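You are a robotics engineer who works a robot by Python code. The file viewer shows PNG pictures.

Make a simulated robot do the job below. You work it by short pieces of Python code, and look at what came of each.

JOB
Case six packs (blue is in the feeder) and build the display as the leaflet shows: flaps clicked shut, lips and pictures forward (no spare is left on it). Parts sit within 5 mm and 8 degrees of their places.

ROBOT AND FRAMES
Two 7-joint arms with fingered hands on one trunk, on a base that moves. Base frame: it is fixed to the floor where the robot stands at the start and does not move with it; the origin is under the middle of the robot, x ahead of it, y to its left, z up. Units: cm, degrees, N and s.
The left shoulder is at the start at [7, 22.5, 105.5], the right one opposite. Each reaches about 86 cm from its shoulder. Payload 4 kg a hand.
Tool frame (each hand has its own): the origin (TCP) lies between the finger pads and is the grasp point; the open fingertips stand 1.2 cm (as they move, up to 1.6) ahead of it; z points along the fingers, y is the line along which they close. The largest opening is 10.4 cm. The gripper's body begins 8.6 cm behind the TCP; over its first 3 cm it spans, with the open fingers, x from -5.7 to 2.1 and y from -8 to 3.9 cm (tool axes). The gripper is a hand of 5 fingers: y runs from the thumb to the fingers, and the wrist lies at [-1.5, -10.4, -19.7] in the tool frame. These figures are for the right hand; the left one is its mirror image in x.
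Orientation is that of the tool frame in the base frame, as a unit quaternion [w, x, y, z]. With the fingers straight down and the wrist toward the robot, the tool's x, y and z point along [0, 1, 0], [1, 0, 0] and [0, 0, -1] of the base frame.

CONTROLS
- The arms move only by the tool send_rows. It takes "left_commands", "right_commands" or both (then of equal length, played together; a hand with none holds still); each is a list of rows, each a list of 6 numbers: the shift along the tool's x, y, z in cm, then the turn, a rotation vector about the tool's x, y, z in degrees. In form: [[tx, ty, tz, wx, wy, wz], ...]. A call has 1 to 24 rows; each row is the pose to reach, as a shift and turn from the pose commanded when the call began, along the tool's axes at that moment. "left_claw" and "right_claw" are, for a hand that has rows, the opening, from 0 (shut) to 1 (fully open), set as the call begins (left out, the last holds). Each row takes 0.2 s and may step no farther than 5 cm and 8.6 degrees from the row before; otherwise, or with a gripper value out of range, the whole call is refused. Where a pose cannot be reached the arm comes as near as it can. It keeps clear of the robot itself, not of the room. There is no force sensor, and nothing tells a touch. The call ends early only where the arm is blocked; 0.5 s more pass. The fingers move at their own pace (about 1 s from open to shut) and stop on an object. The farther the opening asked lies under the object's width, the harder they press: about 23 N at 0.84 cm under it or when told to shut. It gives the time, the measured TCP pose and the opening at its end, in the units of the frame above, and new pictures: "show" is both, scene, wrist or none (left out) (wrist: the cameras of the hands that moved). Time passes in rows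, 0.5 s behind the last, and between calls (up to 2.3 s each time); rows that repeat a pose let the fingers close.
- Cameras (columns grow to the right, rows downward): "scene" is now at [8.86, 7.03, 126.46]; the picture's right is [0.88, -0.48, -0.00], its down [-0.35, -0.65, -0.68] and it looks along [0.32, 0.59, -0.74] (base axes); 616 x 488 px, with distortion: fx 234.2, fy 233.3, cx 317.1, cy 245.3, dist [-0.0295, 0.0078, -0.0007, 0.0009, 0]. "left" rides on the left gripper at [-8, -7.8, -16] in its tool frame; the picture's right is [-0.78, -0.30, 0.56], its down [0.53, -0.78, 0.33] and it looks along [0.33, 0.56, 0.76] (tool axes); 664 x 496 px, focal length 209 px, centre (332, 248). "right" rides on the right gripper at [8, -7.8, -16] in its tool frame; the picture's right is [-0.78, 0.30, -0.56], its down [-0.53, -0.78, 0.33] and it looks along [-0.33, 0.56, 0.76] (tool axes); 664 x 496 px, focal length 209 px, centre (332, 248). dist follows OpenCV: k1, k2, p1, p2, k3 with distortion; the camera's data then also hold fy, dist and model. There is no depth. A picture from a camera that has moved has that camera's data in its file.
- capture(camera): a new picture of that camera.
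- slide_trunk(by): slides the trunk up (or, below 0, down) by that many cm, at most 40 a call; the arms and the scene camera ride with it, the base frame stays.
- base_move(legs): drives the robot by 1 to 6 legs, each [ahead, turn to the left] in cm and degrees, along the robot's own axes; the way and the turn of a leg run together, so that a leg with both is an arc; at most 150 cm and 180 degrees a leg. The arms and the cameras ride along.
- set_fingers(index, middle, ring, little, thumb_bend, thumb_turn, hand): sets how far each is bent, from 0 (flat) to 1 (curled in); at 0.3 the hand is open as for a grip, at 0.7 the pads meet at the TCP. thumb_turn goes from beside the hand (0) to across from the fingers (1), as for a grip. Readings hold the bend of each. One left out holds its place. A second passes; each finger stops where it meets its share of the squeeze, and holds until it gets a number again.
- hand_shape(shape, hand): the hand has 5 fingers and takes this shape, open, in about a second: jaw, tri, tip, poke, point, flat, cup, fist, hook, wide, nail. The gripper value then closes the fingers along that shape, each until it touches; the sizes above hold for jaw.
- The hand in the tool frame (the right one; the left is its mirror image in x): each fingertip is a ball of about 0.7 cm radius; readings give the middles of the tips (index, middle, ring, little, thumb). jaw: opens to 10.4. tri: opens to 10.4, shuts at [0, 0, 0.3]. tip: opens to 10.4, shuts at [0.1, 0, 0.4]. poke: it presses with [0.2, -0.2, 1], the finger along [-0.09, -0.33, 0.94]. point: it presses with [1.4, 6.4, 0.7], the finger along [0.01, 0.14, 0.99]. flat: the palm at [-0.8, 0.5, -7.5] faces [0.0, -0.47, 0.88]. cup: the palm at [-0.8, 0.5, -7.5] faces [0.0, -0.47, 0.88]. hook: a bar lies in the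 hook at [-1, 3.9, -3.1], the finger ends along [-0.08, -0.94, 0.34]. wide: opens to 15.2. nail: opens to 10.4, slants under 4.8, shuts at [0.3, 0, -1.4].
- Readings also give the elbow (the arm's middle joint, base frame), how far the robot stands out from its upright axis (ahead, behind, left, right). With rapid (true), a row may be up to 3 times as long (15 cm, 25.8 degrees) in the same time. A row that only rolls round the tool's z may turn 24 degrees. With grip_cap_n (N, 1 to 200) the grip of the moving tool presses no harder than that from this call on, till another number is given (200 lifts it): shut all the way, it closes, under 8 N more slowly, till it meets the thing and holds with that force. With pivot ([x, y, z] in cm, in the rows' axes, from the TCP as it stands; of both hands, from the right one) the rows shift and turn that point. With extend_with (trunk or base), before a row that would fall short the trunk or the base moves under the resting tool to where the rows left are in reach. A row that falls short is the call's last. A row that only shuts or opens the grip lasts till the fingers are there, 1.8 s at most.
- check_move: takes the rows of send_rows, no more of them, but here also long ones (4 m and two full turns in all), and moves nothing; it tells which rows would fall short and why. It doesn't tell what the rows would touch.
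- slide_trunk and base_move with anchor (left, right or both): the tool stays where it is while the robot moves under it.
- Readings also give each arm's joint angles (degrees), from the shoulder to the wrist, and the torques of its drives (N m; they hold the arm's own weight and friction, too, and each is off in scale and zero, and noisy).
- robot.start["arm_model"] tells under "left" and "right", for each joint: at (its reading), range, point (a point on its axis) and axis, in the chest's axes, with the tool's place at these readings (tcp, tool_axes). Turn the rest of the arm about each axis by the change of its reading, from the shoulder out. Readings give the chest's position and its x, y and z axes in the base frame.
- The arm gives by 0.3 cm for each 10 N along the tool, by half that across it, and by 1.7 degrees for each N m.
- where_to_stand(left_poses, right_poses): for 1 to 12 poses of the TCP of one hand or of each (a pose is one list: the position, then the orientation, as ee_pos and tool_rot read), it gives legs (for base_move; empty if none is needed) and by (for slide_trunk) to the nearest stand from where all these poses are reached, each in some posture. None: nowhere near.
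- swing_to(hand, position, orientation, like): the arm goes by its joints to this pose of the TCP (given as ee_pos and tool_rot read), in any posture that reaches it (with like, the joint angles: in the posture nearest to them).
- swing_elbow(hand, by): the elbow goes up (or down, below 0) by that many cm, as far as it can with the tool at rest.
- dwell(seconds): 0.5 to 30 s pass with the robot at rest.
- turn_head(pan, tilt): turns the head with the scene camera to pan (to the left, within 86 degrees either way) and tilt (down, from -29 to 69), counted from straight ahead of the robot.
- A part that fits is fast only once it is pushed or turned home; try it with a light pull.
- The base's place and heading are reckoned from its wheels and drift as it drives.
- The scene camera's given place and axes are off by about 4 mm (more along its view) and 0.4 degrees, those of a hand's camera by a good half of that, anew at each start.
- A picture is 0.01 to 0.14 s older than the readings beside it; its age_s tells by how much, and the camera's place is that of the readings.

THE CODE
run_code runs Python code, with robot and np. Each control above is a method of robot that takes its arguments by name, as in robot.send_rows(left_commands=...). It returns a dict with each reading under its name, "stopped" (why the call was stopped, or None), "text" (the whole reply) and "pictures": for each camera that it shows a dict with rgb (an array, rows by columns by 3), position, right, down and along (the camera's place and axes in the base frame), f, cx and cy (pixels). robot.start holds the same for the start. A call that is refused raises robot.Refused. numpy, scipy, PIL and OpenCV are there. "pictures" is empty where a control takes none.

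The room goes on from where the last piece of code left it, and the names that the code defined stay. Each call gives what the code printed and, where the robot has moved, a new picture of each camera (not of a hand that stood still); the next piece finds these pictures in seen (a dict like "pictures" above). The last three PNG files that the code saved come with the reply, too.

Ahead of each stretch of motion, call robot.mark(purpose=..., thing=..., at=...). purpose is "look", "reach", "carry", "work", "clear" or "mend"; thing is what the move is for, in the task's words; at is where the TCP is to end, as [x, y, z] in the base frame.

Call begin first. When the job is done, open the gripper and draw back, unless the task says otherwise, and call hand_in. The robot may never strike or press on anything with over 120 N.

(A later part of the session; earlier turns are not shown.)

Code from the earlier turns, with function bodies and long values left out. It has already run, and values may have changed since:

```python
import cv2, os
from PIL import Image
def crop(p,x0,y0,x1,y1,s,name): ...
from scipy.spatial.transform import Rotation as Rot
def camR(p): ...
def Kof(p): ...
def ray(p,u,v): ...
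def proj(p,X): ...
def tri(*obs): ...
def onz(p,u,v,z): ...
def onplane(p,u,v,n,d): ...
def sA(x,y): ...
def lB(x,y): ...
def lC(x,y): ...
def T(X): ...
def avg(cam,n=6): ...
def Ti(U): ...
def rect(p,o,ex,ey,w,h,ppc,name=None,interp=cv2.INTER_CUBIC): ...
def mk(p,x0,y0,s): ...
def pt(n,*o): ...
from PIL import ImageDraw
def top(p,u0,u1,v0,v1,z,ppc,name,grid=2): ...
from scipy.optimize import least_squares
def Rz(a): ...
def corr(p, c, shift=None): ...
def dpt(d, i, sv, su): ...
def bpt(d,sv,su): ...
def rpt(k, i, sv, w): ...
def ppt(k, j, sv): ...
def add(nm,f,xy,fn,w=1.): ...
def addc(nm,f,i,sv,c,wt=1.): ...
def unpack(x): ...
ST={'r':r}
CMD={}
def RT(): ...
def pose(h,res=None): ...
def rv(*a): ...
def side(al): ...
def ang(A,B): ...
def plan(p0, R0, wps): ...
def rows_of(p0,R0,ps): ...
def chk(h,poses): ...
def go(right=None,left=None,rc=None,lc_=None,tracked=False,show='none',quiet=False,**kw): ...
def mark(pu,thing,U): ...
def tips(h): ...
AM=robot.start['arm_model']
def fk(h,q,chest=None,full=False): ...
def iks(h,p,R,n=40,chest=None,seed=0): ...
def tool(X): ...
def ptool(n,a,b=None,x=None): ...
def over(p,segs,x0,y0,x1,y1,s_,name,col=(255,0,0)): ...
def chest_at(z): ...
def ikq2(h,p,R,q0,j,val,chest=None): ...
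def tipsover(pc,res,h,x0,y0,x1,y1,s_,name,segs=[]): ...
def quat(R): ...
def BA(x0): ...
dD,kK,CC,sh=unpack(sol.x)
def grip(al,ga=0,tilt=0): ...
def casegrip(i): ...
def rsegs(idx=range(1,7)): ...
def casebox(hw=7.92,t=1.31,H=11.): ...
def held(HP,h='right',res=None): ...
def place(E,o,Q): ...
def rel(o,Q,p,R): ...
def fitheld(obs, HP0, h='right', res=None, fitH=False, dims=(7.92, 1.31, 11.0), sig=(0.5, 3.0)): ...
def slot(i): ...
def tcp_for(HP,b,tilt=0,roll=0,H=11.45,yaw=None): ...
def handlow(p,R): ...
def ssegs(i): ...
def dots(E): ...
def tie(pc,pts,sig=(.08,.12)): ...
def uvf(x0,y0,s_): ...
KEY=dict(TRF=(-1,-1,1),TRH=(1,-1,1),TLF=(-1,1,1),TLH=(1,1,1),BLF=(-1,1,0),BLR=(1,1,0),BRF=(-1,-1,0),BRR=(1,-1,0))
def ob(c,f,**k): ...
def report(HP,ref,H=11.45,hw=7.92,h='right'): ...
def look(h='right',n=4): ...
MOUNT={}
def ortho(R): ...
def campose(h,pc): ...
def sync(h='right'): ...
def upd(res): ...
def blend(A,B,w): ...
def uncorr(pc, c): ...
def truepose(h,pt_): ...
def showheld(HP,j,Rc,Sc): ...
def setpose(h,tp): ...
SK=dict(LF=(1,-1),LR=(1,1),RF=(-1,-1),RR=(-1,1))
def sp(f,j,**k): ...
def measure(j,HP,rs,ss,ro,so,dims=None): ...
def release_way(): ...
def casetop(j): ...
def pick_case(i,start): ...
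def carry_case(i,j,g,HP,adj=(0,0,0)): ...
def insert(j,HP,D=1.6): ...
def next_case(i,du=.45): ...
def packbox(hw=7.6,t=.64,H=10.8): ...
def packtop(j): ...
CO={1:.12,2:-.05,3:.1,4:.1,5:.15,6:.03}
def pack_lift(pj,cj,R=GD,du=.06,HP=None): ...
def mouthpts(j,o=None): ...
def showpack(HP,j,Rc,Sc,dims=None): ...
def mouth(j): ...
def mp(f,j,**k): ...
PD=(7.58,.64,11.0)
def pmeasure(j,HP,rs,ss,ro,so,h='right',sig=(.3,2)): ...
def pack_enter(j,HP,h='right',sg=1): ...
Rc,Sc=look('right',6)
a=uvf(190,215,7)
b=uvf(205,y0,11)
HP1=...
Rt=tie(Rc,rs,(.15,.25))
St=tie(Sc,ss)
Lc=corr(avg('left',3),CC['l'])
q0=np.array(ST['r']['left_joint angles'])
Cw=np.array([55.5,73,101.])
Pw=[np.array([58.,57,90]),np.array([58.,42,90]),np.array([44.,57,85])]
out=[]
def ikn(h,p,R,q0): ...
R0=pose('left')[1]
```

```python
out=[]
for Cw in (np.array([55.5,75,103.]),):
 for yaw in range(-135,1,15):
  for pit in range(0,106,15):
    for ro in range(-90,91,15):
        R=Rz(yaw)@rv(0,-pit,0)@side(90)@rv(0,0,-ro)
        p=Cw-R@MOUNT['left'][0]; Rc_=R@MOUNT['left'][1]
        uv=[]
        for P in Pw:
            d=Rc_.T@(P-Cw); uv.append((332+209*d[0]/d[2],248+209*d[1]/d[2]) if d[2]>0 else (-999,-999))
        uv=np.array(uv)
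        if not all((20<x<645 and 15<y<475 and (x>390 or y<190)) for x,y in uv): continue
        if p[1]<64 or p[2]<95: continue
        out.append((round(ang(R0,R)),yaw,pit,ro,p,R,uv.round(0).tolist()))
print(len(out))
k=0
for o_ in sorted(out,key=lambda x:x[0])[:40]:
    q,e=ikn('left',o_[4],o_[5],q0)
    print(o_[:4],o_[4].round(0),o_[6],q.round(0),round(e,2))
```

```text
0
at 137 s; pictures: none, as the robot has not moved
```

```python
out=[];Pw=[np.array([58.,57,90]),np.array([58.,42,90]),np.array([53.,57,88])]
for Cw in (np.array([55.5,74,102.]),):
 for yaw in range(-135,1,10):
  for pit in range(0,126,10):
    for ro in range(-120,121,15):
        R=Rz(yaw)@rv(0,-pit,0)@side(90)@rv(0,0,-ro)
        p=Cw-R@MOUNT['left'][0]; Rc_=R@MOUNT['left'][1]
        uv=[]
        for P in Pw:
            d=Rc_.T@(P-Cw); uv.append((332+209*d[0]/d[2],248+209*d[1]/d[2]) if d[2]>0 else (-999,-999))
        uv=np.array(uv)
        if not all((15<x<650 and 12<y<480 and (x>390 or y<190)) for x,y in uv): continue
        out.append((round(ang(R0,R)),yaw,pit,ro,p,R,uv.round(0).tolist()))
print(len(out))
ok=[o_ for o_ in out if o_[4][1]>61 and o_[4][2]>93]
print(len(ok))
for o_ in sorted(ok,key=lambda x:-x[4][1])[:30]:
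    q,e=ikn('left',o_[4],o_[5],q0)
    print(o_[:4],o_[4].round(0),o_[6],q.round(0),round(e,2))
```

```text
451
33
(84, -5, 30, -75) [71. 67. 93.] [[433.0, 95.0], [383.0, 33.0], [519.0, 24.0]] [ 53.  23.   2.  58.  59. -87. -96.] 0.0
(79, -15, 30, -60) [72. 67. 94.] [[466.0, 109.0], [422.0, 43.0], [567.0, 44.0]] [ 53.  22.   6.  56.  62. -87. -93.] 0.0
(75, -25, 30, -45) [72. 67. 94.] [[493.0, 129.0], [457.0, 58.0], [608.0, 75.0]] [ 53.  24.   5.  54.  68. -84. -88.] 0.01
(70, -35, 30, -30) [71. 67. 94.] [[512.0, 152.0], [486.0, 76.0], [637.0, 113.0]] [ 53.  21.  12.  52.  65. -86. -85.] 0.0
(100, -5, 40, -90) [71. 65. 95.] [[398.0, 103.0], [336.0, 68.0], [454.0, 21.0]] [  51.   24.   -2.   65.   64.  -87. -107.] 0.01
(93, -15, 30, -75) [70. 64. 93.] [[409.0, 136.0], [359.0, 90.0], [473.0, 77.0]] [  54.   23.   -0.   57.   64.  -92. -101.] 0.01
(88, -25, 30, -60) [70. 64. 94.] [[435.0, 148.0], [391.0, 97.0], [510.0, 95.0]] [ 54.  23.   3.  54.  67. -92. -98.] 0.01
(96, -15, 40, -75) [71. 64. 96.] [[438.0, 116.0], [380.0, 77.0], [511.0, 36.0]] [  52.   26.   -3.   62.   73.  -85. -104.] 0.01
(84, -35, 30, -45) [70. 64. 94.] [[456.0, 164.0], [418.0, 108.0], [541.0, 119.0]] [ 55.  21.   8.  51.  66. -93. -95.] 0.01
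(79, -45, 30, -30) [70. 64. 94.] [[470.0, 182.0], [440.0, 121.0], [562.0, 149.0]] [ 55.  20.  12.  48.  66. -93. -90.] 0.0
(92, -25, 40, -60) [71. 64. 97.] [[474.0, 137.0], [419.0, 92.0], [564.0, 65.0]] [  52.   23.    3.   58.   74.  -87. -101.] 0.01
(95, -25, 50, -60) [ 72.  63. 100.] [[521.0, 119.0], [451.0, 81.0], [637.0, 16.0]] [  51.   19.   13.   62.   72.  -88. -106.] 0.0
(87, -35, 40, -45) [71. 63. 97.] [[501.0, 165.0], [452.0, 112.0], [607.0, 105.0]] [ 54.  19.  13.  54.  70. -91. -98.] 0.0
(66, -75, 50, 30) [70. 63. 94.] [[516.0, 318.0], [538.0, 246.0], [633.0, 372.0]] [ 51.  16.  26.  45.  73. -88. -61.] 0.0
(114, -5, 40, -105) [69. 63. 93.] [[350.0, 139.0], [289.0, 118.0], [380.0, 70.0]] [  51.   25.   -8.   67.   64.  -93. -115.] 0.0
(117, -5, 50, -105) [71. 63. 96.] [[360.0, 111.0], [295.0, 100.0], [387.0, 26.0]] [  48.   25.   -4.   73.   63.  -88. -119.] 0.0
(83, -45, 40, -30) [71. 63. 97.] [[516.0, 196.0], [476.0, 136.0], [632.0, 155.0]] [ 55.  18.  16.  50.  71. -92. -93.] 0.0
(79, -55, 40, -15) [70. 63. 96.] [[517.0, 226.0], [488.0, 160.0], [634.0, 205.0]] [ 55.  18.  19.  46.  71. -93. -87.] 0.0
(74, -65, 40, 0) [70. 63. 95.] [[505.0, 250.0], [491.0, 182.0], [616.0, 249.0]] [ 55.  18.  21.  43.  70. -94. -81.] 0.0
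(70, -75, 40, 15) [69. 63. 93.] [[486.0, 265.0], [485.0, 197.0], [584.0, 279.0]] [ 55.  18.  21.  41.  69. -94. -73.] 0.0
(109, -15, 40, -90) [69. 62. 95.] [[387.0, 145.0], [329.0, 120.0], [429.0, 77.0]] [  52.   29.  -11.   65.   76.  -88. -111.] 0.01
(102, -25, 30, -75) [68. 62. 93.] [[391.0, 171.0], [342.0, 135.0], [441.0, 119.0]] [  54.   24.   -5.   56.   71.  -96. -106.] 0.0
(130, -5, 50, -120) [69. 62. 94.] [[318.0, 151.0], [255.0, 150.0], [326.0, 80.0]] [  47.   26.  -10.   76.   62.  -92. -126.] 0.0
(112, -15, 50, -90) [70. 62. 98.] [[409.0, 119.0], [345.0, 104.0], [451.0, 33.0]] [  50.   31.  -11.   70.   81.  -82. -115.] 0.01
(132, -5, 60, -120) [70. 62. 97.] [[319.0, 123.0], [256.0, 132.0], [319.0, 39.0]] [  46.   31.  -13.   81.   66.  -81. -127.] 0.0
(98, -35, 30, -60) [68. 62. 94.] [[413.0, 181.0], [368.0, 140.0], [471.0, 135.0]] [  55.   21.    2.   53.   69.  -99. -103.] 0.01
(93, -45, 30, -45) [68. 62. 94.] [[429.0, 194.0], [389.0, 148.0], [495.0, 155.0]] [  56.   19.    9.   49.   66. -100. -100.] 0.0
(88, -55, 30, -30) [68. 62. 94.] [[439.0, 209.0], [405.0, 157.0], [511.0, 178.0]] [  57.   18.   11.   46.   67. -101.  -95.] 0.0
(105, -25, 40, -75) [69. 62. 96.] [[422.0, 157.0], [366.0, 127.0], [475.0, 92.0]] [  53.   20.    5.   61.   68.  -96. -111.] 0.0
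(76, -75, 50, 15) [69. 61. 96.] [[506.0, 311.0], [503.0, 240.0], [621.0, 338.0]] [ 55.  16.  27.  40.  73. -95. -74.] 0.0
at 137 s; pictures: none, as the robot has not moved
```

```python
Cw=np.array([56.5,74,103.]); RL=Rz(-25)@rv(0,-42,0)@side(90)@rv(0,0,60); pL=Cw-RL@MOUNT['left'][0]
print(pL,RL, 'wrist',pL+RL@[1.5,-10.4,-19.7])
Rc_=RL@MOUNT['left'][1]
for P in [(58.7,57,90),(58.7,42,90),(54,57,88.9),(51,57,87.7),(47.5,57,86.5),(58.7,57,100)]:
    d=Rc_.T@(np.array(P)-Cw); print(P,(332+209*d[0]/d[2],248+209*d[1]/d[2]))
p0,R0=pose('left'); wl=[((52,75,106),blend(R0,RL,.55) if False else R0@Rot.from_rotvec(Rot.from_matrix(R0.T@RL).as_rotvec()*.55).as_matrix(),3.5),(pL,RL,3.)]
ps=plan(p0,R0,wl); print(len(ps)); print(chk('left',ps)[:600])
q=q0.copy()
for p_,R_ in ps[::2]+[ps[-1]]:
    q,e=ikn('left',p_,R_,q); _,_,pts=fk('left',q,full=True); print(p_.round(0),q.round(0),'elbow',pts[3].round(0),'wrist',pts[5].round(0),'cam',(p_+R_@MOUNT['left'][0]).round(0))
# scene obstacles by triangulation (scene + left cam)
def tr2(s_,l_): return T(tri([(Sc,s_[0]/2,s_[1]/2),(Lc,l_[0]/1.8,l_[1]/1.8)]))
```

```text
[72.33 63.58 98.36] [[ 0.79 -0.03  0.61]
 [ 0.18 -0.94 -0.28]
 [ 0.58  0.33 -0.74]] wrist [ 61.88  79.22 110.38]
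(58.7, 57, 90) (np.float64(497.1043945495983), np.float64(134.03031017236765))
(58.7, 42, 90) (np.float64(434.1355560725474), np.float64(89.75378342387432))
(54, 57, 88.9) (np.float64(578.1909921678676), np.float64(57.33009418715628))
(51, 57, 87.7) (np.float64(662.2337415016161), np.float64(-11.530060397850264))
(47.5, 57, 86.5) (np.float64(806.6415315178945), np.float64(-134.8203300698504))
(58.7, 57, 100) (np.float64(372.31205068781446), np.float64(88.25887341310889))
16
every row is in reach
left fingertips at the last pose, as now bent (base frame): [[40.9, 82.8, 99.7], [42.1, 83.5, 100.7], [42.9, 84.3, 102.0], [42.5, 85.3, 104.2], [36.8, 93.2, 96.2]]
[ 37.  83. 107.] [ -13.   62.   60.  123.   81. -101.    3.] elbow [  6.  88. 102.] wrist [ 25.  85. 126.] cam [ 27.  76. 122.]
[ 42.  80. 107.] [-10.  64.  50. 121.  83. -88.  -7.] elbow [  7.  88. 103.] wrist [ 29.  85. 125.] cam [ 29.  75. 120.]
[ 47.  78. 106.] [ -5.  67.  37. 116.  87. -75. -20.] elbow [  9.  89. 104.] wrist [ 33.  84. 123.] cam [ 32.  75. 118.]
[ 52.  75. 106.] [ 12.  67.  17. 109.  92. -69. -35.] elbow [ 12.  88. 104.] wrist [ 38.  84. 121.] cam [ 35.  75. 116.]
[ 57.  72. 104.] [ 26.  59.   3. 102.  90. -69. -47.] elbow [ 17.  86. 102.] wrist [ 43.  83. 119.] cam [ 39.  75. 113.]
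[ 61.  70. 103.] [ 35.  51.  -4.  92.  90. -70. -61.] elbow [ 21.  84. 100.] wrist [ 48.  82. 116.] cam [ 44.  75. 110.]
[ 66.  67. 101.] [ 43.  44.  -9.  81.  91. -72. -76.] elbow [ 26.  80. 100.] wrist [ 53.  81. 114.] cam [ 48.  75. 107.]
[70. 65. 99.] [ 51.  36. -13.  65.  91. -75. -92.] elbow [ 30.  77. 101.] wrist [ 59.  80. 111.] cam [ 54.  74. 104.]
[72. 64. 98.] [  56.   32.  -15.   55.   92.  -77. -102.] elbow [ 32.  75. 102.] wrist [ 62.  79. 110.] cam [ 56.  74. 103.]
at 137 s; pictures: scene
```

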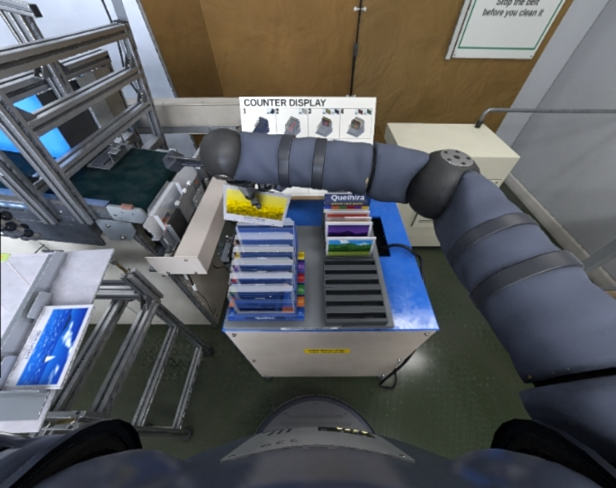

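```python
def tr2(s_,l_):
    X,e=tri((Sc,s_[0]/2,s_[1]/2),(Lc,l_[0]/1.8,l_[1]/1.8)); return T(X).round(1),e
for n,s_,l_ in [('guard FR',(397,515),(790,327)),('guard BL',(424,356),(610,200)),('guard FL',(291,515),(680,405)),('plate',(226,499),(643,411)),('orange',(255,413),(563,345)),('side',(375,337),(560,207)),('belt far',(328,305),(545,228)),('frame',(237,45),(293,15))]:
    print(n,tr2(s_,l_))
```

```text
guard FR (array([51.6, 66.9, 85.3]), [0.03, 0.03])
guard BL (array([87.8, 72.9, 87.8]), [1.53, 1.53])
guard FL (array([50.9, 80.8, 86.1]), [0.05, 0.05])
plate (array([48. , 83.3, 93.3]), [0.01, 0.01])
orange (array([64.6, 88.8, 92.5]), [0.08, 0.08])
side (array([85.9, 79.3, 93.3]), [1.78, 1.78])
belt far (array([83.2, 83. , 97.3]), [1.27, 1.27])
frame (array([106.5,  92.1, 126.3]), [0.35, 0.35])
at 137 s; pictures: none, as the robot has not moved
```

```python
def tcp_c(HP,c,tilt=0,roll=0,sg=-1,yaw=None):
    Q=Rz(dD[3] if yaw is None else yaw)@rv(0,-tilt,0)@rv(roll,0,0); o=np.array(c)-Q@np.array([0,sg*PD[0],-PD[2]])
    R=Q@HP[1].T; return o-R@HP[0],R
def corner(j,dv=0,dz=0,du=0,sg=-1): return mouth(j)+Rz(dD[3])@np.array([du,sg*PD[0]+dv,dz])
p1,R1=tcp_c(HP1,corner(6,1.3,.55,-.08),0,11)
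p2,R2=tcp_c(HP1,corner(6,0,-2.,-1.2),0,0)
print(p1,p2,pose('right')[0]); print(chk('right',[(p1,R1),(p2,R2)])[:200])
qr=np.array(ST['r']['right_joint angles']); print(ikn('right',p2,R2,qr))
mark("look","mouth of the rear case and the yellow pack",pL)
CMD['left']=pose('left')
res=go(left=wl[:1],lc_=.2,tracked=True); print(T(res['left_elbow']),res['left_joint angles'])
if T(res['left_elbow'])[2]>99:
    res=go(left=wl[1:],right=[(p1,R1,.4,1.2)],tracked=True,grip_cap_n=200); print(T(res['left_elbow']),res['left_joint angles'],res['right_joint angles'])
Rc,Sc=look('right',5); Lc=corr(avg('left',5),CC['l'])
crop(Rc,190,215,390,395,7,'a.png'); a=uvf(190,215,7)
crop(Lc,0,0,664,496,1.8,'c.png')
```

```text
[58.6  49.03 99.09] [57.48 49.23 95.2 ] [57.45 49.42 99.86]
every row is in reach
right fingertips at the last pose, as now bent (base frame): [[31.9, 69.4, 94.6], [32.7, 67.8, 95.2], [30.8, 67.7, 102.2], [30.9, 66.7, 103.1], [30.8, 67.8, 95.0]]
(array([ 89.92, -19.05, -94.94,  59.62,  49.31, -97.2 ,  79.31]), np.float64(0.000576085667444719))
left t 139.1 at [ 52.08  75.   105.9 ] err [ 0.08  0.   -0.1 ] rot err [-0.07 -0.16  0.06] gap 1.99
[  9.93  90.18 109.57] [-0.5, 77.4, 19.5, 108.9, 100.4, -56.2, -37.2]
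right t 141.7 at [58.49 48.53 99.12] err [-0.1  -0.49  0.03] rot err [-0.42 -0.22  0.1 ] gap 0.0
left t 141.7 at [72.26 63.44 98.41] err [-0.07 -0.13  0.05] rot err [ 0.04  0.22 -0.  ] gap 2.13
[ 31.67  76.38 102.75] [57.6, 36.5, -24.9, 56.5, 100.3, -72.2, -101.0] [92.5, -11.3, -88.7, 68.1, 51.1, -94.3, 82.8]
at 142 s; pictures: scene, right, left, a.png, c.png
```

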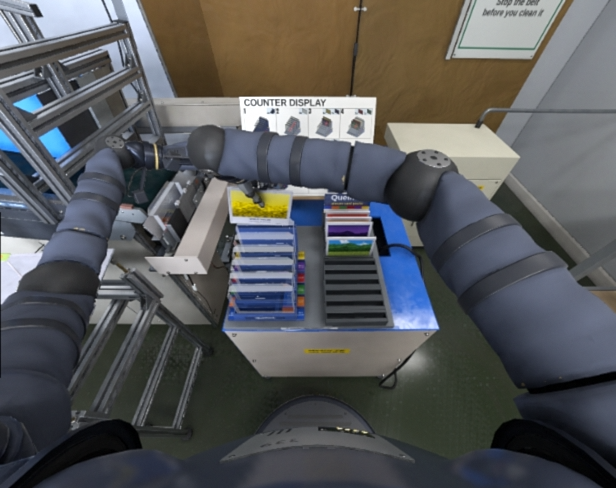

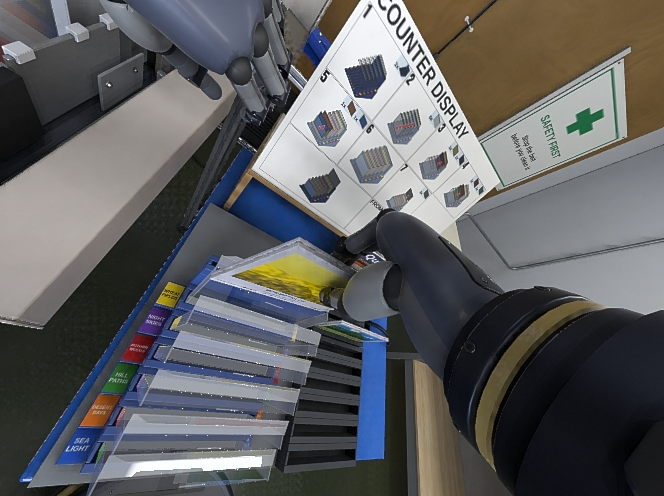

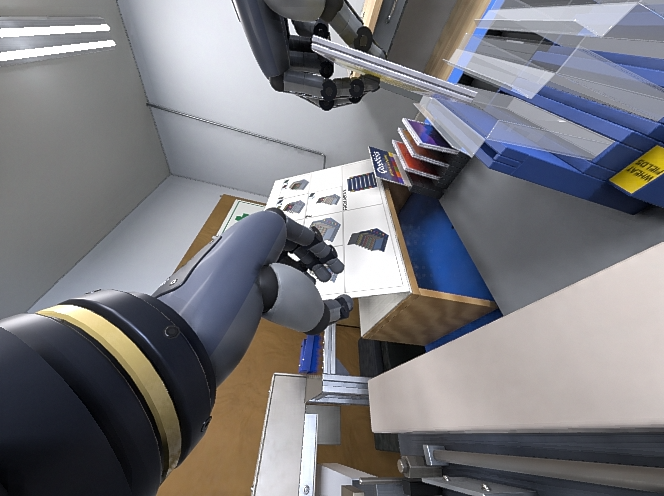

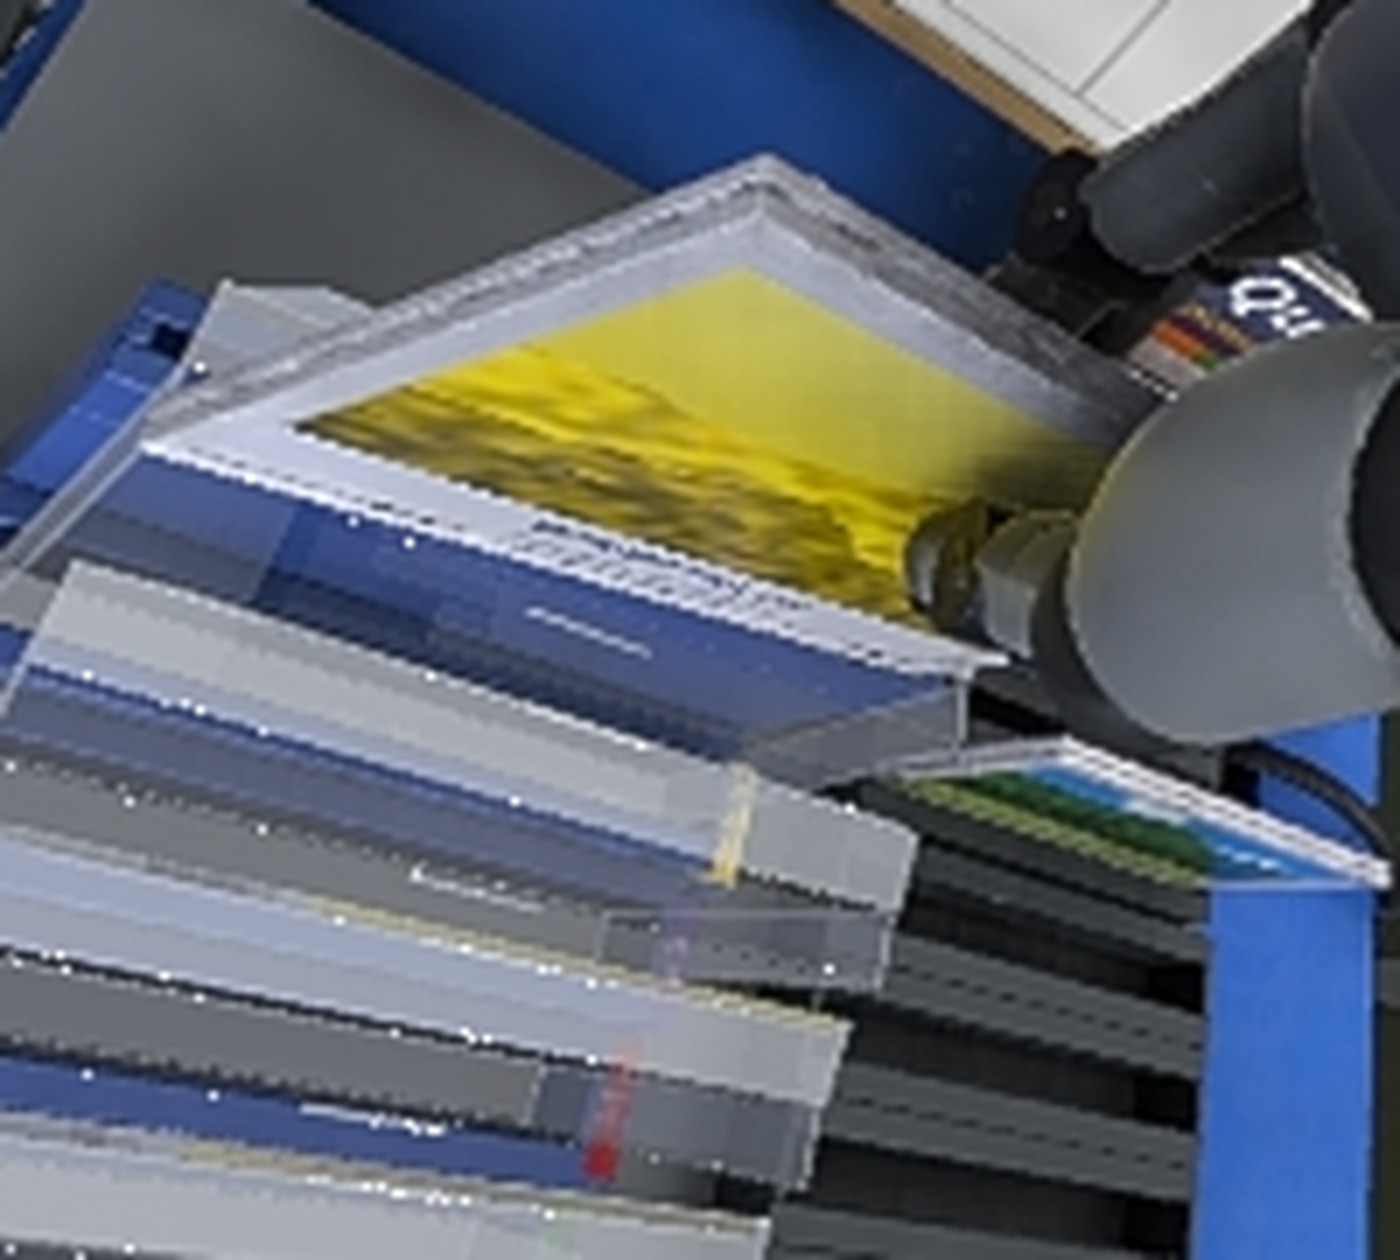

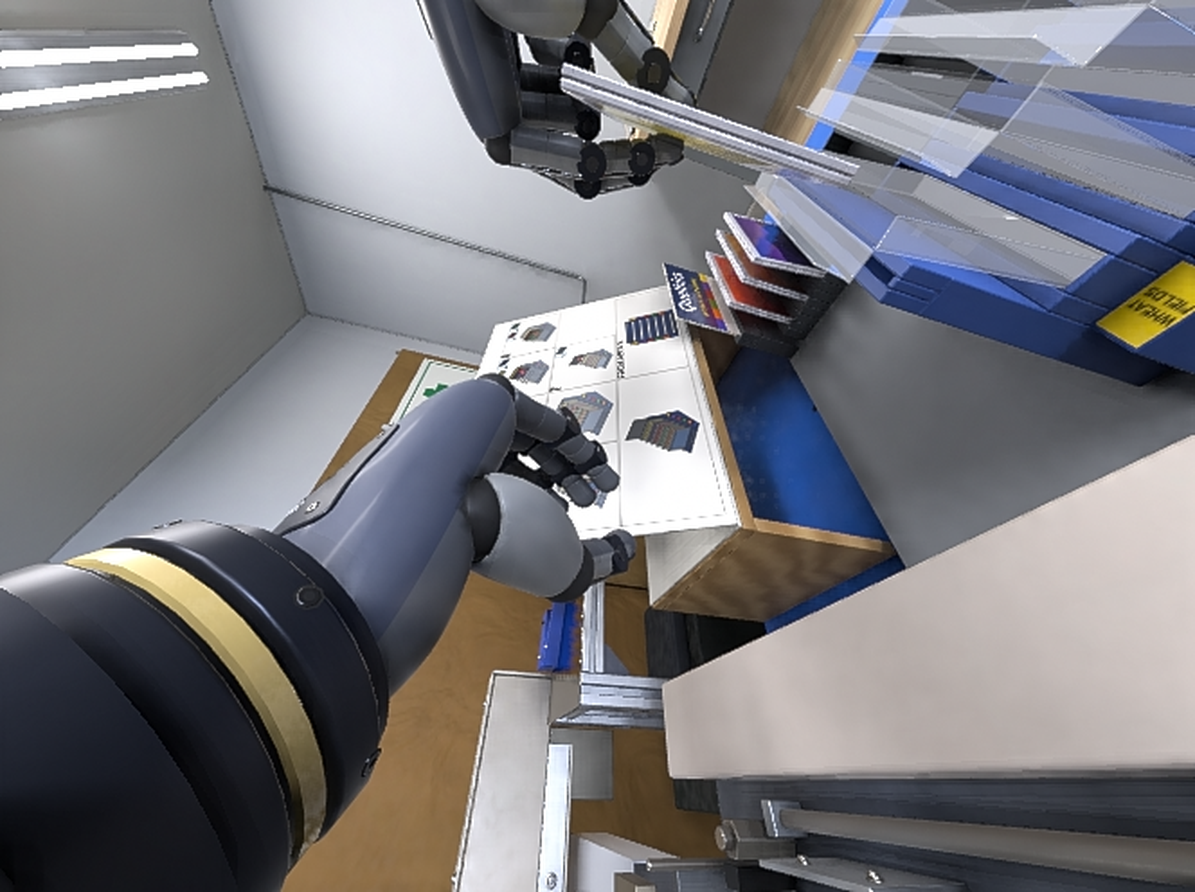

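```python
def rotcrop(p,cx,cy,w,h_,s_,angd,name,segs=None):
    # crop rotated by angd; returns mapper crop->image px
    c_,s2=np.cos(np.radians(angd)),np.sin(np.radians(angd)); W,H=int(w*s_),int(h_*s_)
    M=np.array([[c_/s_,-s2/s_,0],[s2/s_,c_/s_,0]]); M[:,2]=np.array([cx,cy])-M[:,:2]@[W/2,H/2]
    im=cv2.warpAffine(np.asarray(p['rgb']).astype(np.uint8),M,(W,H),flags=cv2.INTER_LANCZOS4|cv2.WARP_INVERSE_MAP)
    I=Image.fromarray(im);D=ImageDraw.Draw(I);Mi=cv2.invertAffineTransform(M)
    for sg in segs or []:
        uv=proj(p,np.array(sg))@Mi[:,:2].T+Mi[:,2]
        if len(sg)==1: D.ellipse([uv[0,0]-3,uv[0,1]-3,uv[0,0]+3,uv[0,1]+3],outline=(255,0,0))
        else: D.line([tuple(x) for x in uv],fill=(255,0,0),width=1)
    I.save(name); return lambda x,y:tuple(M@[x,y,1])
import cv2
c=rotcrop(Lc,470,100,110,130,10,-70,'c.png')
d=rotcrop(Lc,400,75,120,230,5.5,-70,'a.png')
y0=154; crop(Sc,205,y0,325,y0+110,11,'b.png'); b=uvf(205,y0,11)
```

```text
at 142 s; pictures: c.png, a.png, b.png
```

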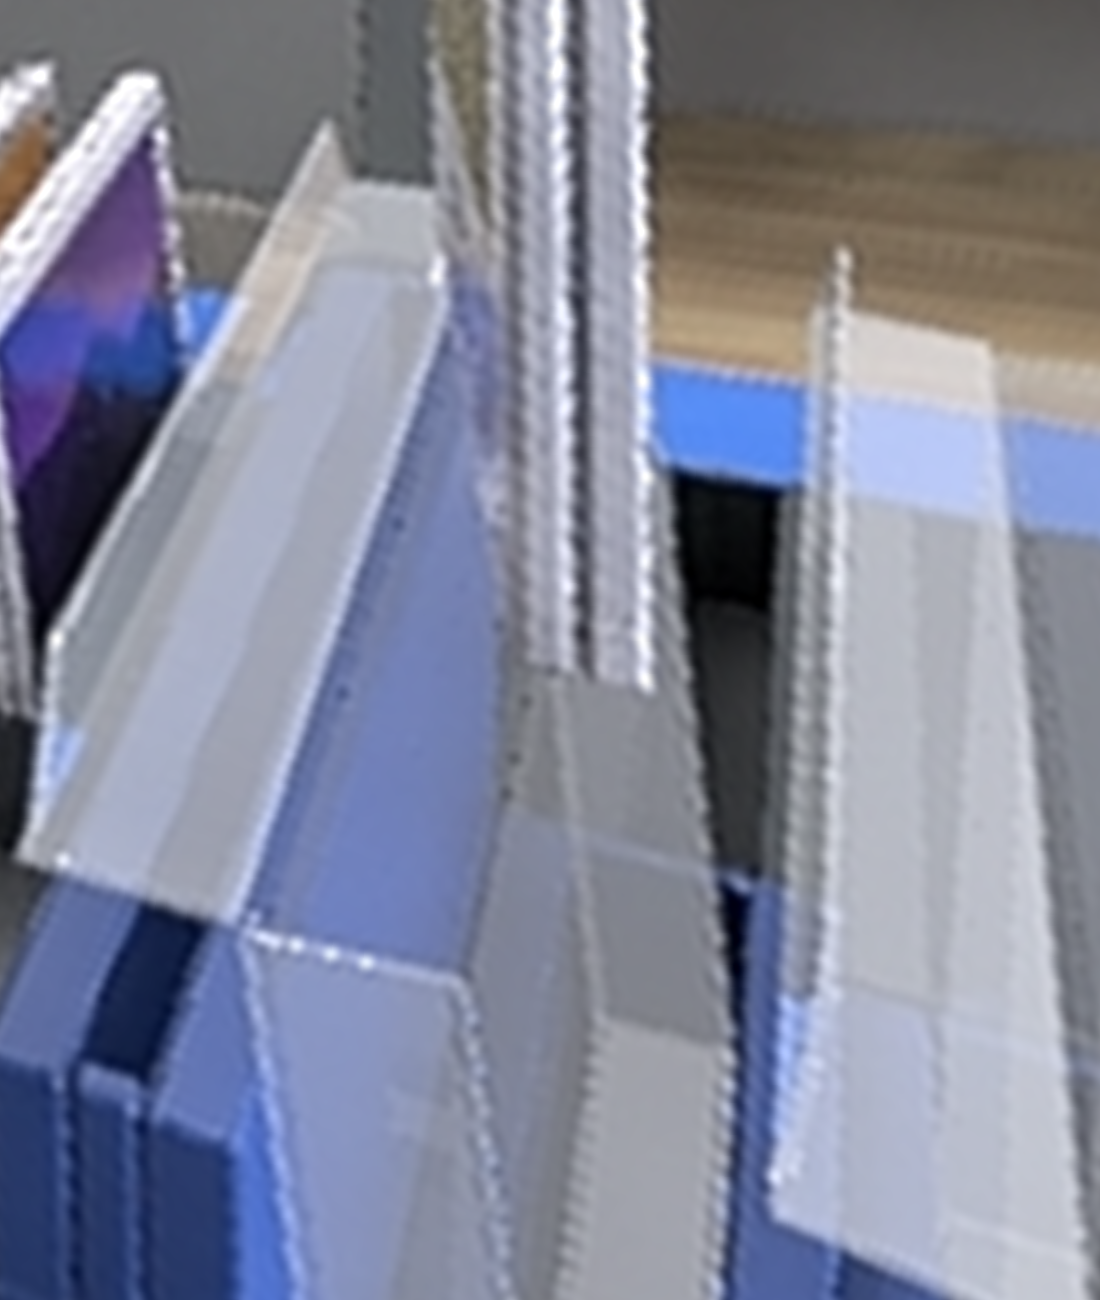

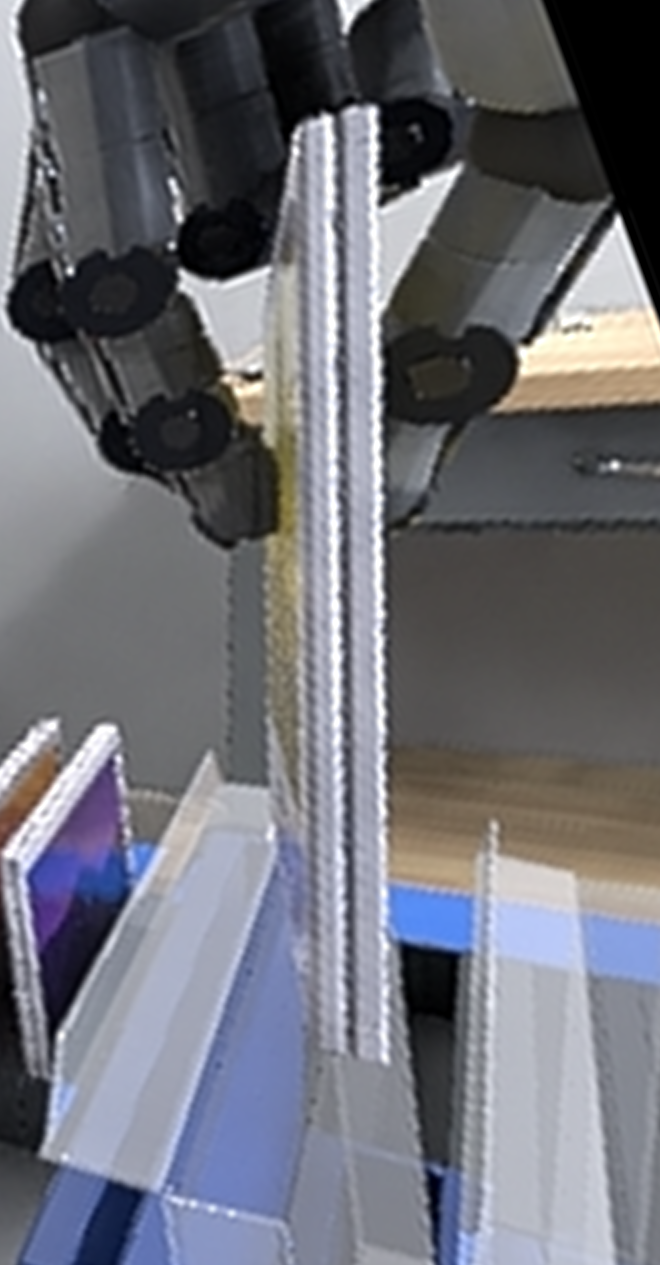

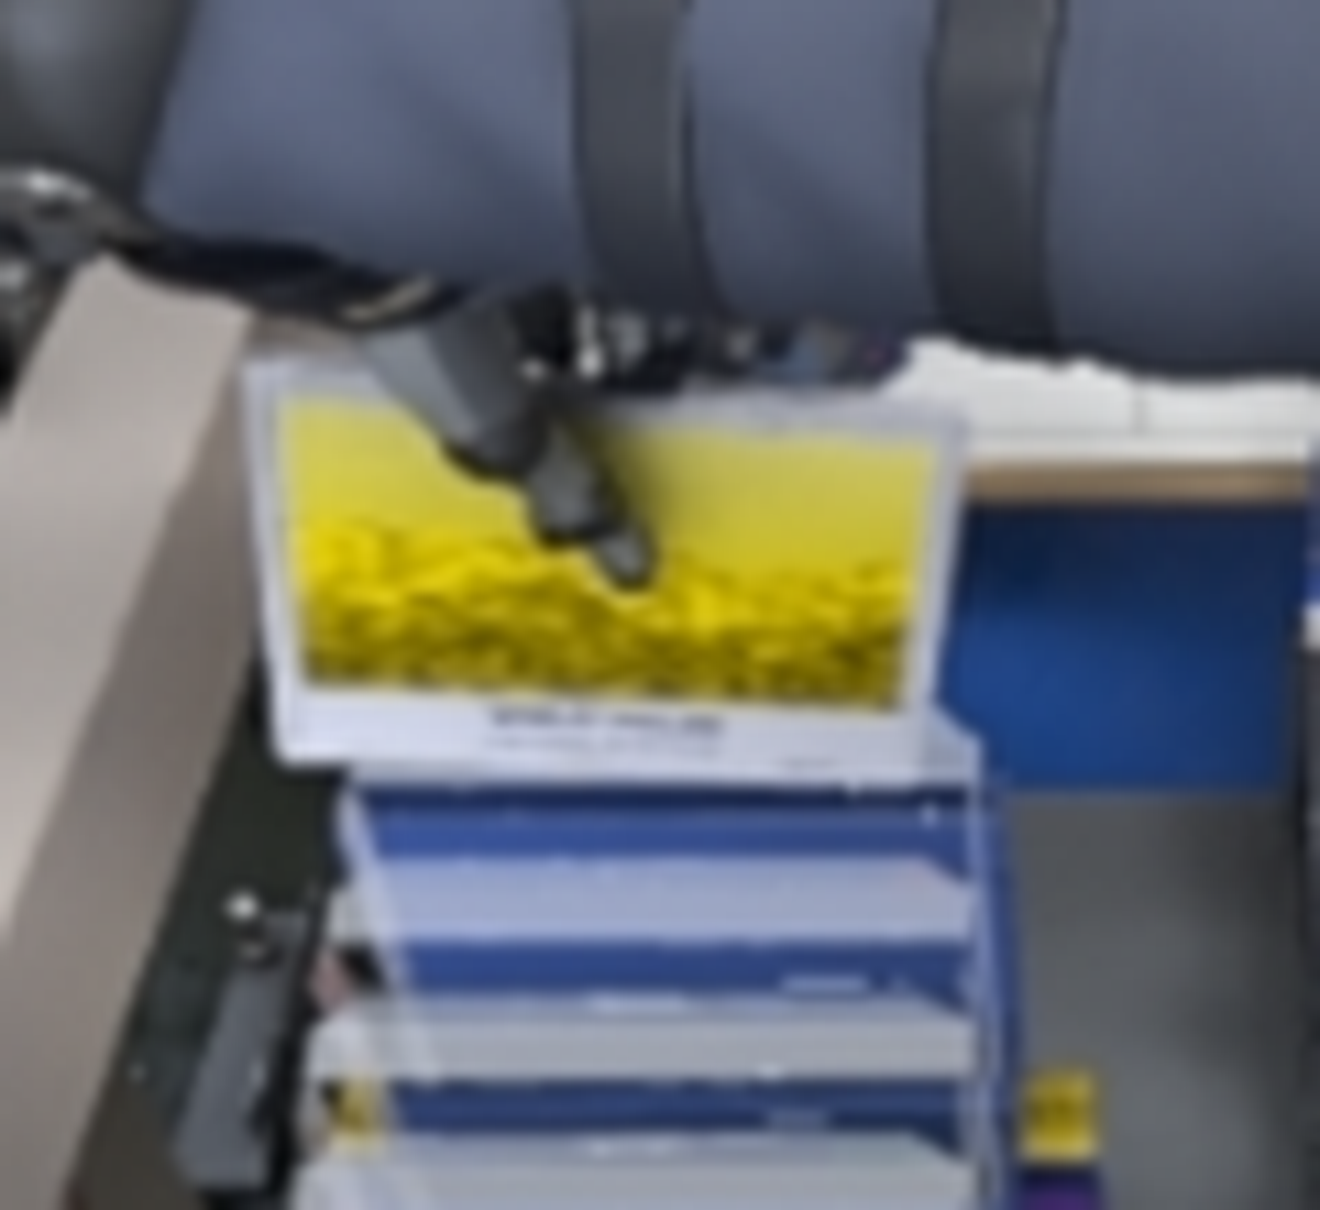

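```python
D_=mouthpts(6)+mouthpts(5)+[[bpt(dD,sv,su)] for sv in (1,-1) for su in (0,1)]
c=rotcrop(Lc,470,100,110,130,10,-70,'c.png',D_)
over(Rc,D_+mouthpts(4),170,215,370,395,7,'a.png'); a=uvf(170,215,7)
```

```text
at 142 s; pictures: c.png, a.png
```

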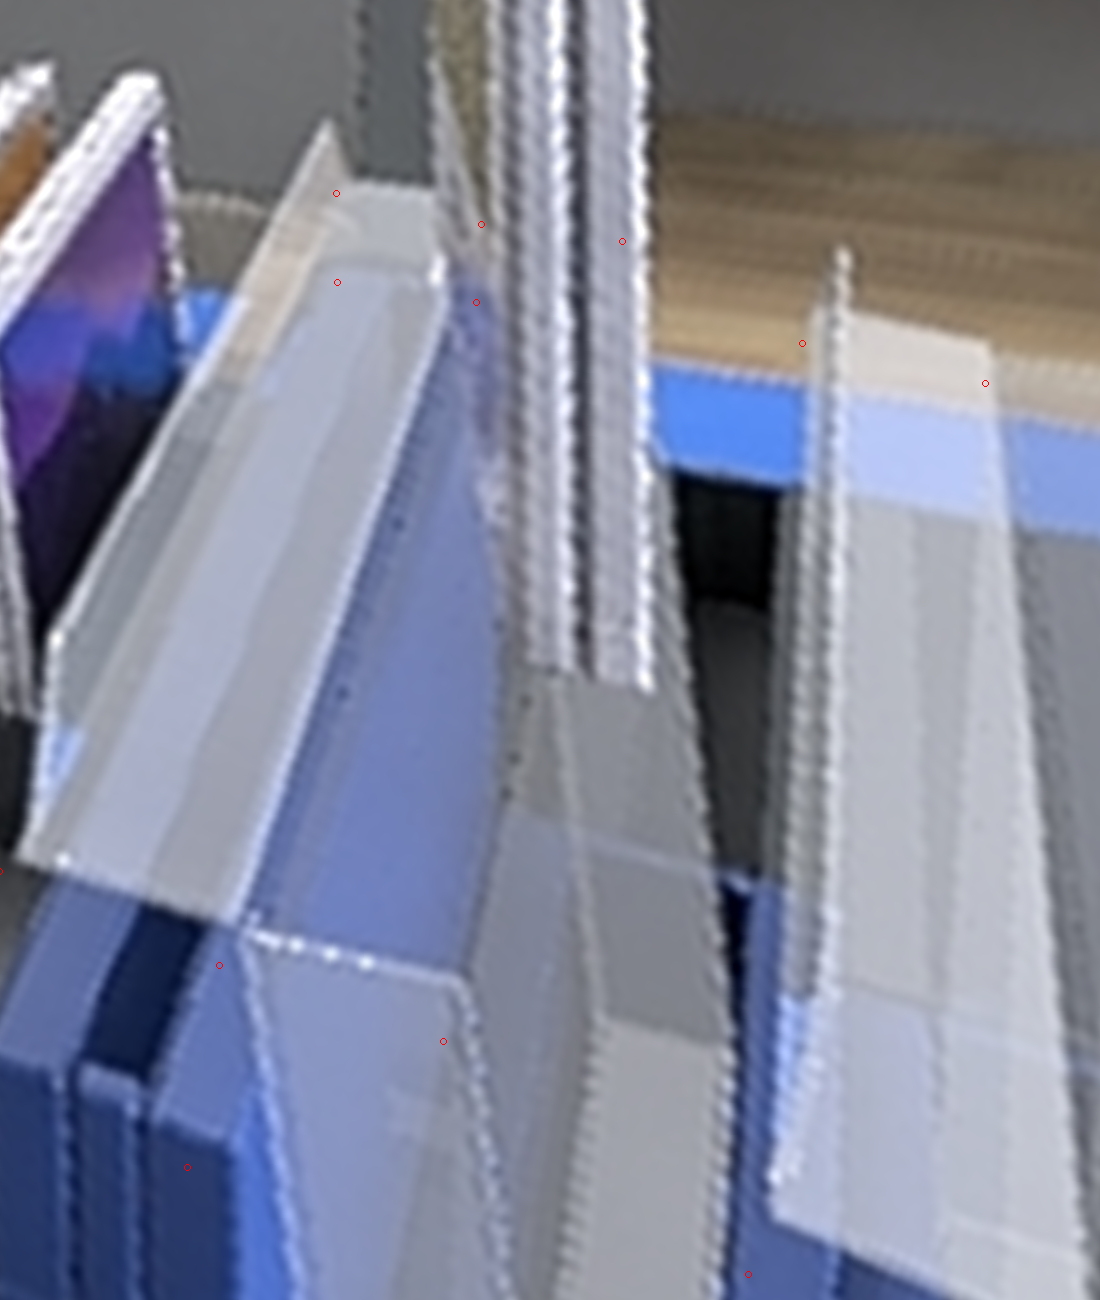

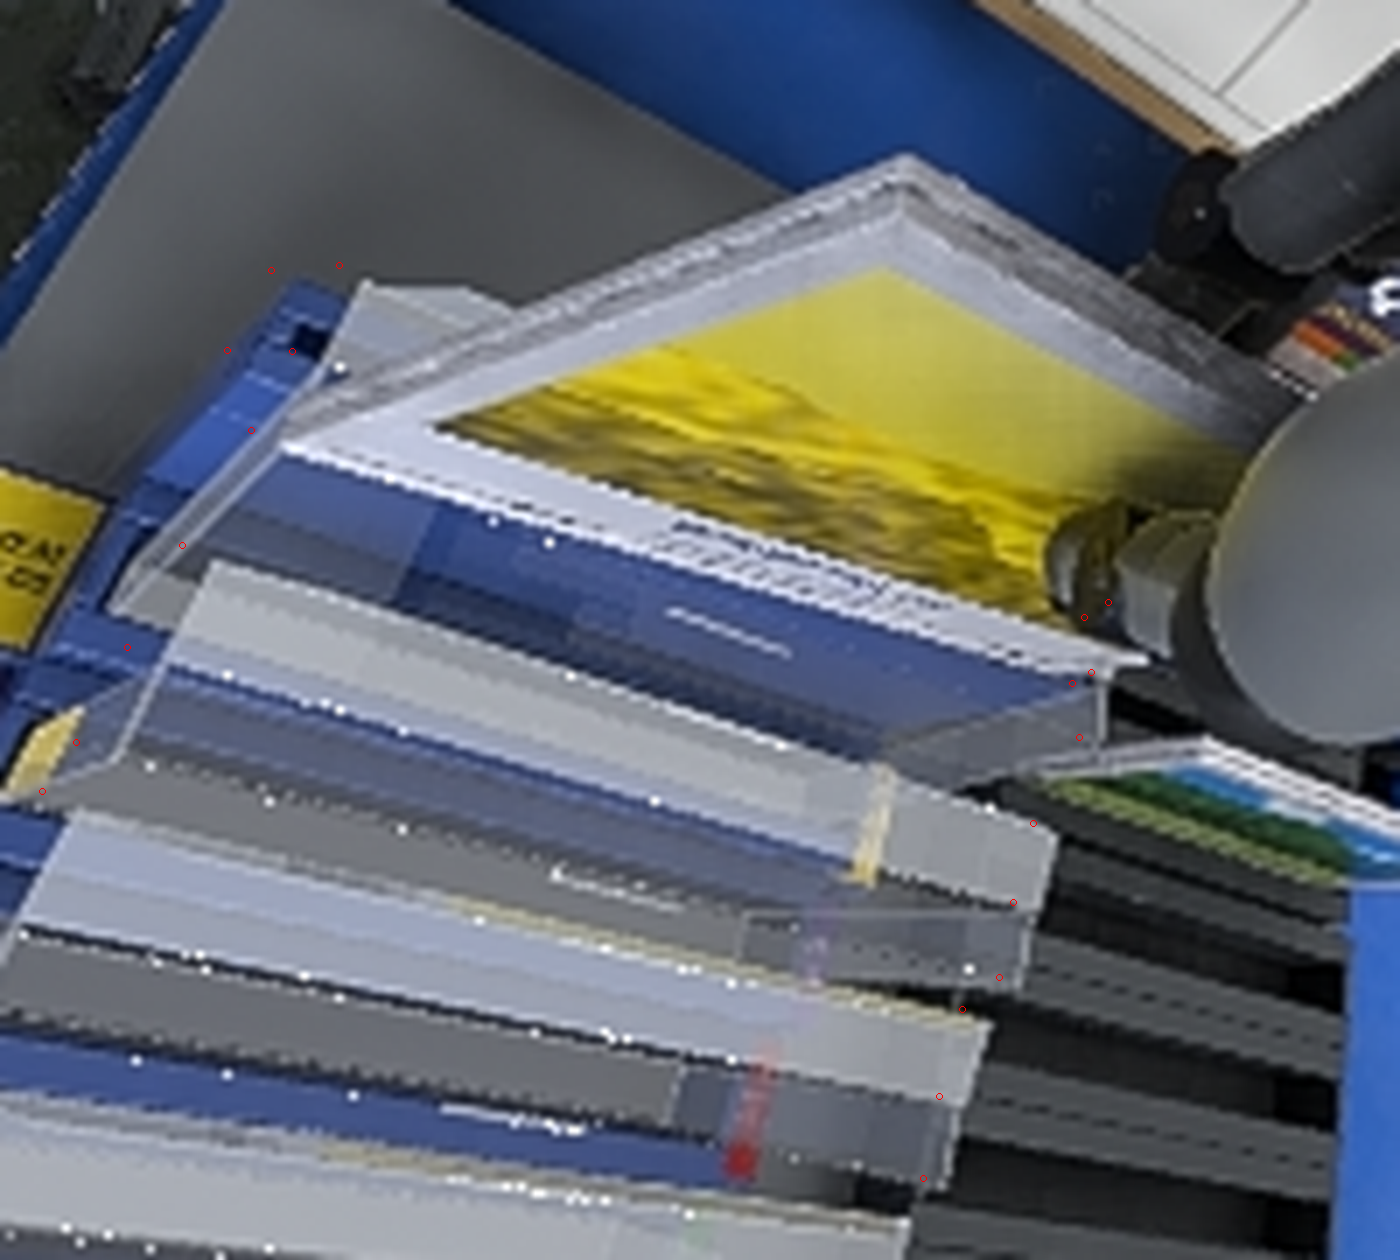

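```python
CS={j:np.array([0,-.05,np.degrees(CO[j]/11.45),0.]) for j in range(1,7)}  # du, dv, lean back, yaw
CP={'LF':(-.655,1,0),'LH':(.655,1,0),'LP':(2.115,1,.18),'RF':(-.655,-1,0),'RH':(.655,-1,0),'RP':(2.115,-1,.18),'BLF':(-.655,1,-11.45),'BRF':(-.655,-1,-11.45),'M':(0,0,0)}
def cframe(j,s_=None):
    s_=CS[j] if s_ is None else s_; Q=Rz(dD[3]+s_[3])@rv(0,s_[2],0)
    return slot(j)+[s_[0],s_[1],-1.27]+Q@[0,0,10.17],Q
def cpt(j,n,s_=None):
    o,Q=cframe(j,s_); k=CP[n]; return o+Q@[k[0],k[1]*7.92,k[2]]
def bundle(obs,cams,pk=None,free_t=False,dims=None,csig=None,verbose=True):
    # obs: (camkey,(u,v),kind,name) kind: 'P' pack, 'B' panel, int case ; pk: (o,Q) start
    dims=dims or PD; ck=list(cams); js=sorted({o[2] for o in obs if isinstance(o[2],int)})
    csig=csig or {'r':(.2,.25),'l':(.2,.3),'s':(.08,.12)}
    n0=6*len(ck); n1=n0+4*len(js)
    def un(x):
        C_={k:corr(cams[k],x[6*i:6*i+6]) for i,k in enumerate(ck)}; S_={j:CS[j]+x[n0+4*i:n0+4*i+4] for i,j in enumerate(js)}
        P_=(pk[0]+x[n1:n1+3],rv(*x[n1+3:n1+6])@pk[1]) if pk is not None else None
        return C_,S_,P_,(dims[0]+x[n1+6],dims[1]+x[n1+7],dims[2]+x[n1+8])
    def f(x):
        C_,S_,P_,dm=un(x); e=[]
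        for k,uv,kind,n in obs:
            if kind=='P': su,sv,tp=KEY[n]; X=Ti(P_[0]+P_[1]@[su*dm[1]/2,sv*dm[0],0 if tp else -dm[2]])
            elif kind=='B': X=bpt(dD,*SK[n])
            elif kind=='X': X=Ti(np.array(n))
            else: X=Ti(cpt(kind,n,S_[kind]))
            e.append((proj(C_[k],X)[0]-uv)/(.6 if k=='l' else .4))
        for i,k in enumerate(ck): e+=[x[6*i:6*i+3]/csig[k][0],x[6*i+3:6*i+6]/csig[k][1]]
        for i,j in enumerate(js): e+=[(S_[j]-[0,0,0,0])/[.06,.15,6,.4],x[n0+4*i:n0+4*i+4]/[.1,.2,3,.5]]
        e+=[x[n1:n1+3]/2,x[n1+3:n1+6]/8,x[n1+6:]/(.15 if free_t else .001)]
        return np.concatenate(e)
    s_=least_squares(f,np.zeros(n1+9),loss='soft_l1'); C_,S_,P_,dm=un(s_.x)
    r_=s_.fun[:2*len(obs)].reshape(-1,2)
    if verbose:
        print('rms',r_.std().round(2),'bad',[(o[0],o[2],o[3],x.round(1).tolist()) for o,x in zip(obs,r_) if np.abs(x).max()>1.8])
        print({k:s_.x[6*i:6*i+6].round(2).tolist() for i,k in enumerate(ck)}); print({j:S_[j].round(2).tolist() for j in js}, 'dims' ,np.round(dm,2))
    return C_,S_,P_
def O(k,f,kind,**pts): return [(k,np.array(f(*xy)),kind,n) for n,xy in pts.items()]
def prep(P_,j,dims=None):
    dims=dims or PD; o,Q=cframe(j); L=Q.T@(P_[0]+P_[1]@[0,dims[0],-dims[2]]-o)-[0,dims[0],0]; R_=Q.T@(P_[0]+P_[1]@[0,-dims[0],-dims[2]]-o)+[0,dims[0],0]
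    print('in case frame: rot',np.degrees(Rot.from_matrix(Q.T@P_[1]).as_rotvec()),'BL',L,'BR',R_)
obs=O('l',c,'B',LF=(228,1145),RR=(320,262))+O('l',c,6,LH=(243,928),LF=(462,980),LP=(20,857),RP=(352,182))+O('l',c,5,LP=(778,1215),RP=(812,310),RH=(990,345))+O('l',c,'P',BLF=(652,690),BLR=(527,668))+O('l',d,'P',TLF=(378,105),TLH=(303,120))
obs+=O('r',a,'B',LR=(300,280),LF=(255,365))+O('r',a,6,LP=(367,282),RF=(1102,748),RH=(1108,682))+O('r',a,5,LP=(213,562),LH=(160,662),LF=(113,755),RP=(1058,835),RH=(1036,912),RF=(1022,988))+O('r',a,4,LP=(78,812),LH=(22,925),RP=(992,1025),RH=(962,1105),RF=(946,1188))+O('r',a,'P',TLF=(903,205),TLH=(905,153),BLF=(283,447),BRF=(1080,683))
obs+=O('s',b,'P',TLF=(243,365),TRF=(968,420),BLF=(278,762),BRF=(920,783))+O('s',b,5,LH=(328,943),RH=(972,940))+O('s',b,4,LH=(305,1083),RH=(972,1078))+O('s',b,6,LH=(345,783),RH=(978,783))
C_,S_,P_=bundle(obs,{'r':Rc,'l':Lc,'s':Sc},held(HP1),free_t=True); CS.update(S_); prep(P_,6)
print(cframe(6)[0], truepose('right',C_['r'])[0]-CMD['right'][0])
```

```text
rms 1.13 bad [('l', 'B', 'LF', [-4.5, 0.3]), ('l', 'B', 'RR', [-0.0, -4.4]), ('r', 'P', 'TLF', [-2.1, 1.6]), ('r', 'P', 'BRF', [-5.2, -0.2])]
{'r': [-0.47, -0.19, -0.04, -0.01, 0.12, -0.03], 'l': [0.04, 0.38, -0.05, 0.18, 0.27, 0.27], 's': [0.0, -0.01, 0.0, 0.01, 0.03, 0.04]}
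{4: [0.01, -0.15, 0.29, 0.09], 5: [0.01, -0.09, 0.72, -0.01], 6: [0.02, -0.1, 6.8, -0.21]} dims [ 7.63  0.6  11.21]
in case frame: rot [10.06 -4.99  7.73] BL [-1.66  0.65  3.05] BR [0.48 1.02 0.5 ]
[58.69 49.07 89.99] [ 0.05  0.04 -0.02]
at 142 s; pictures: none, as the robot has not moved
```

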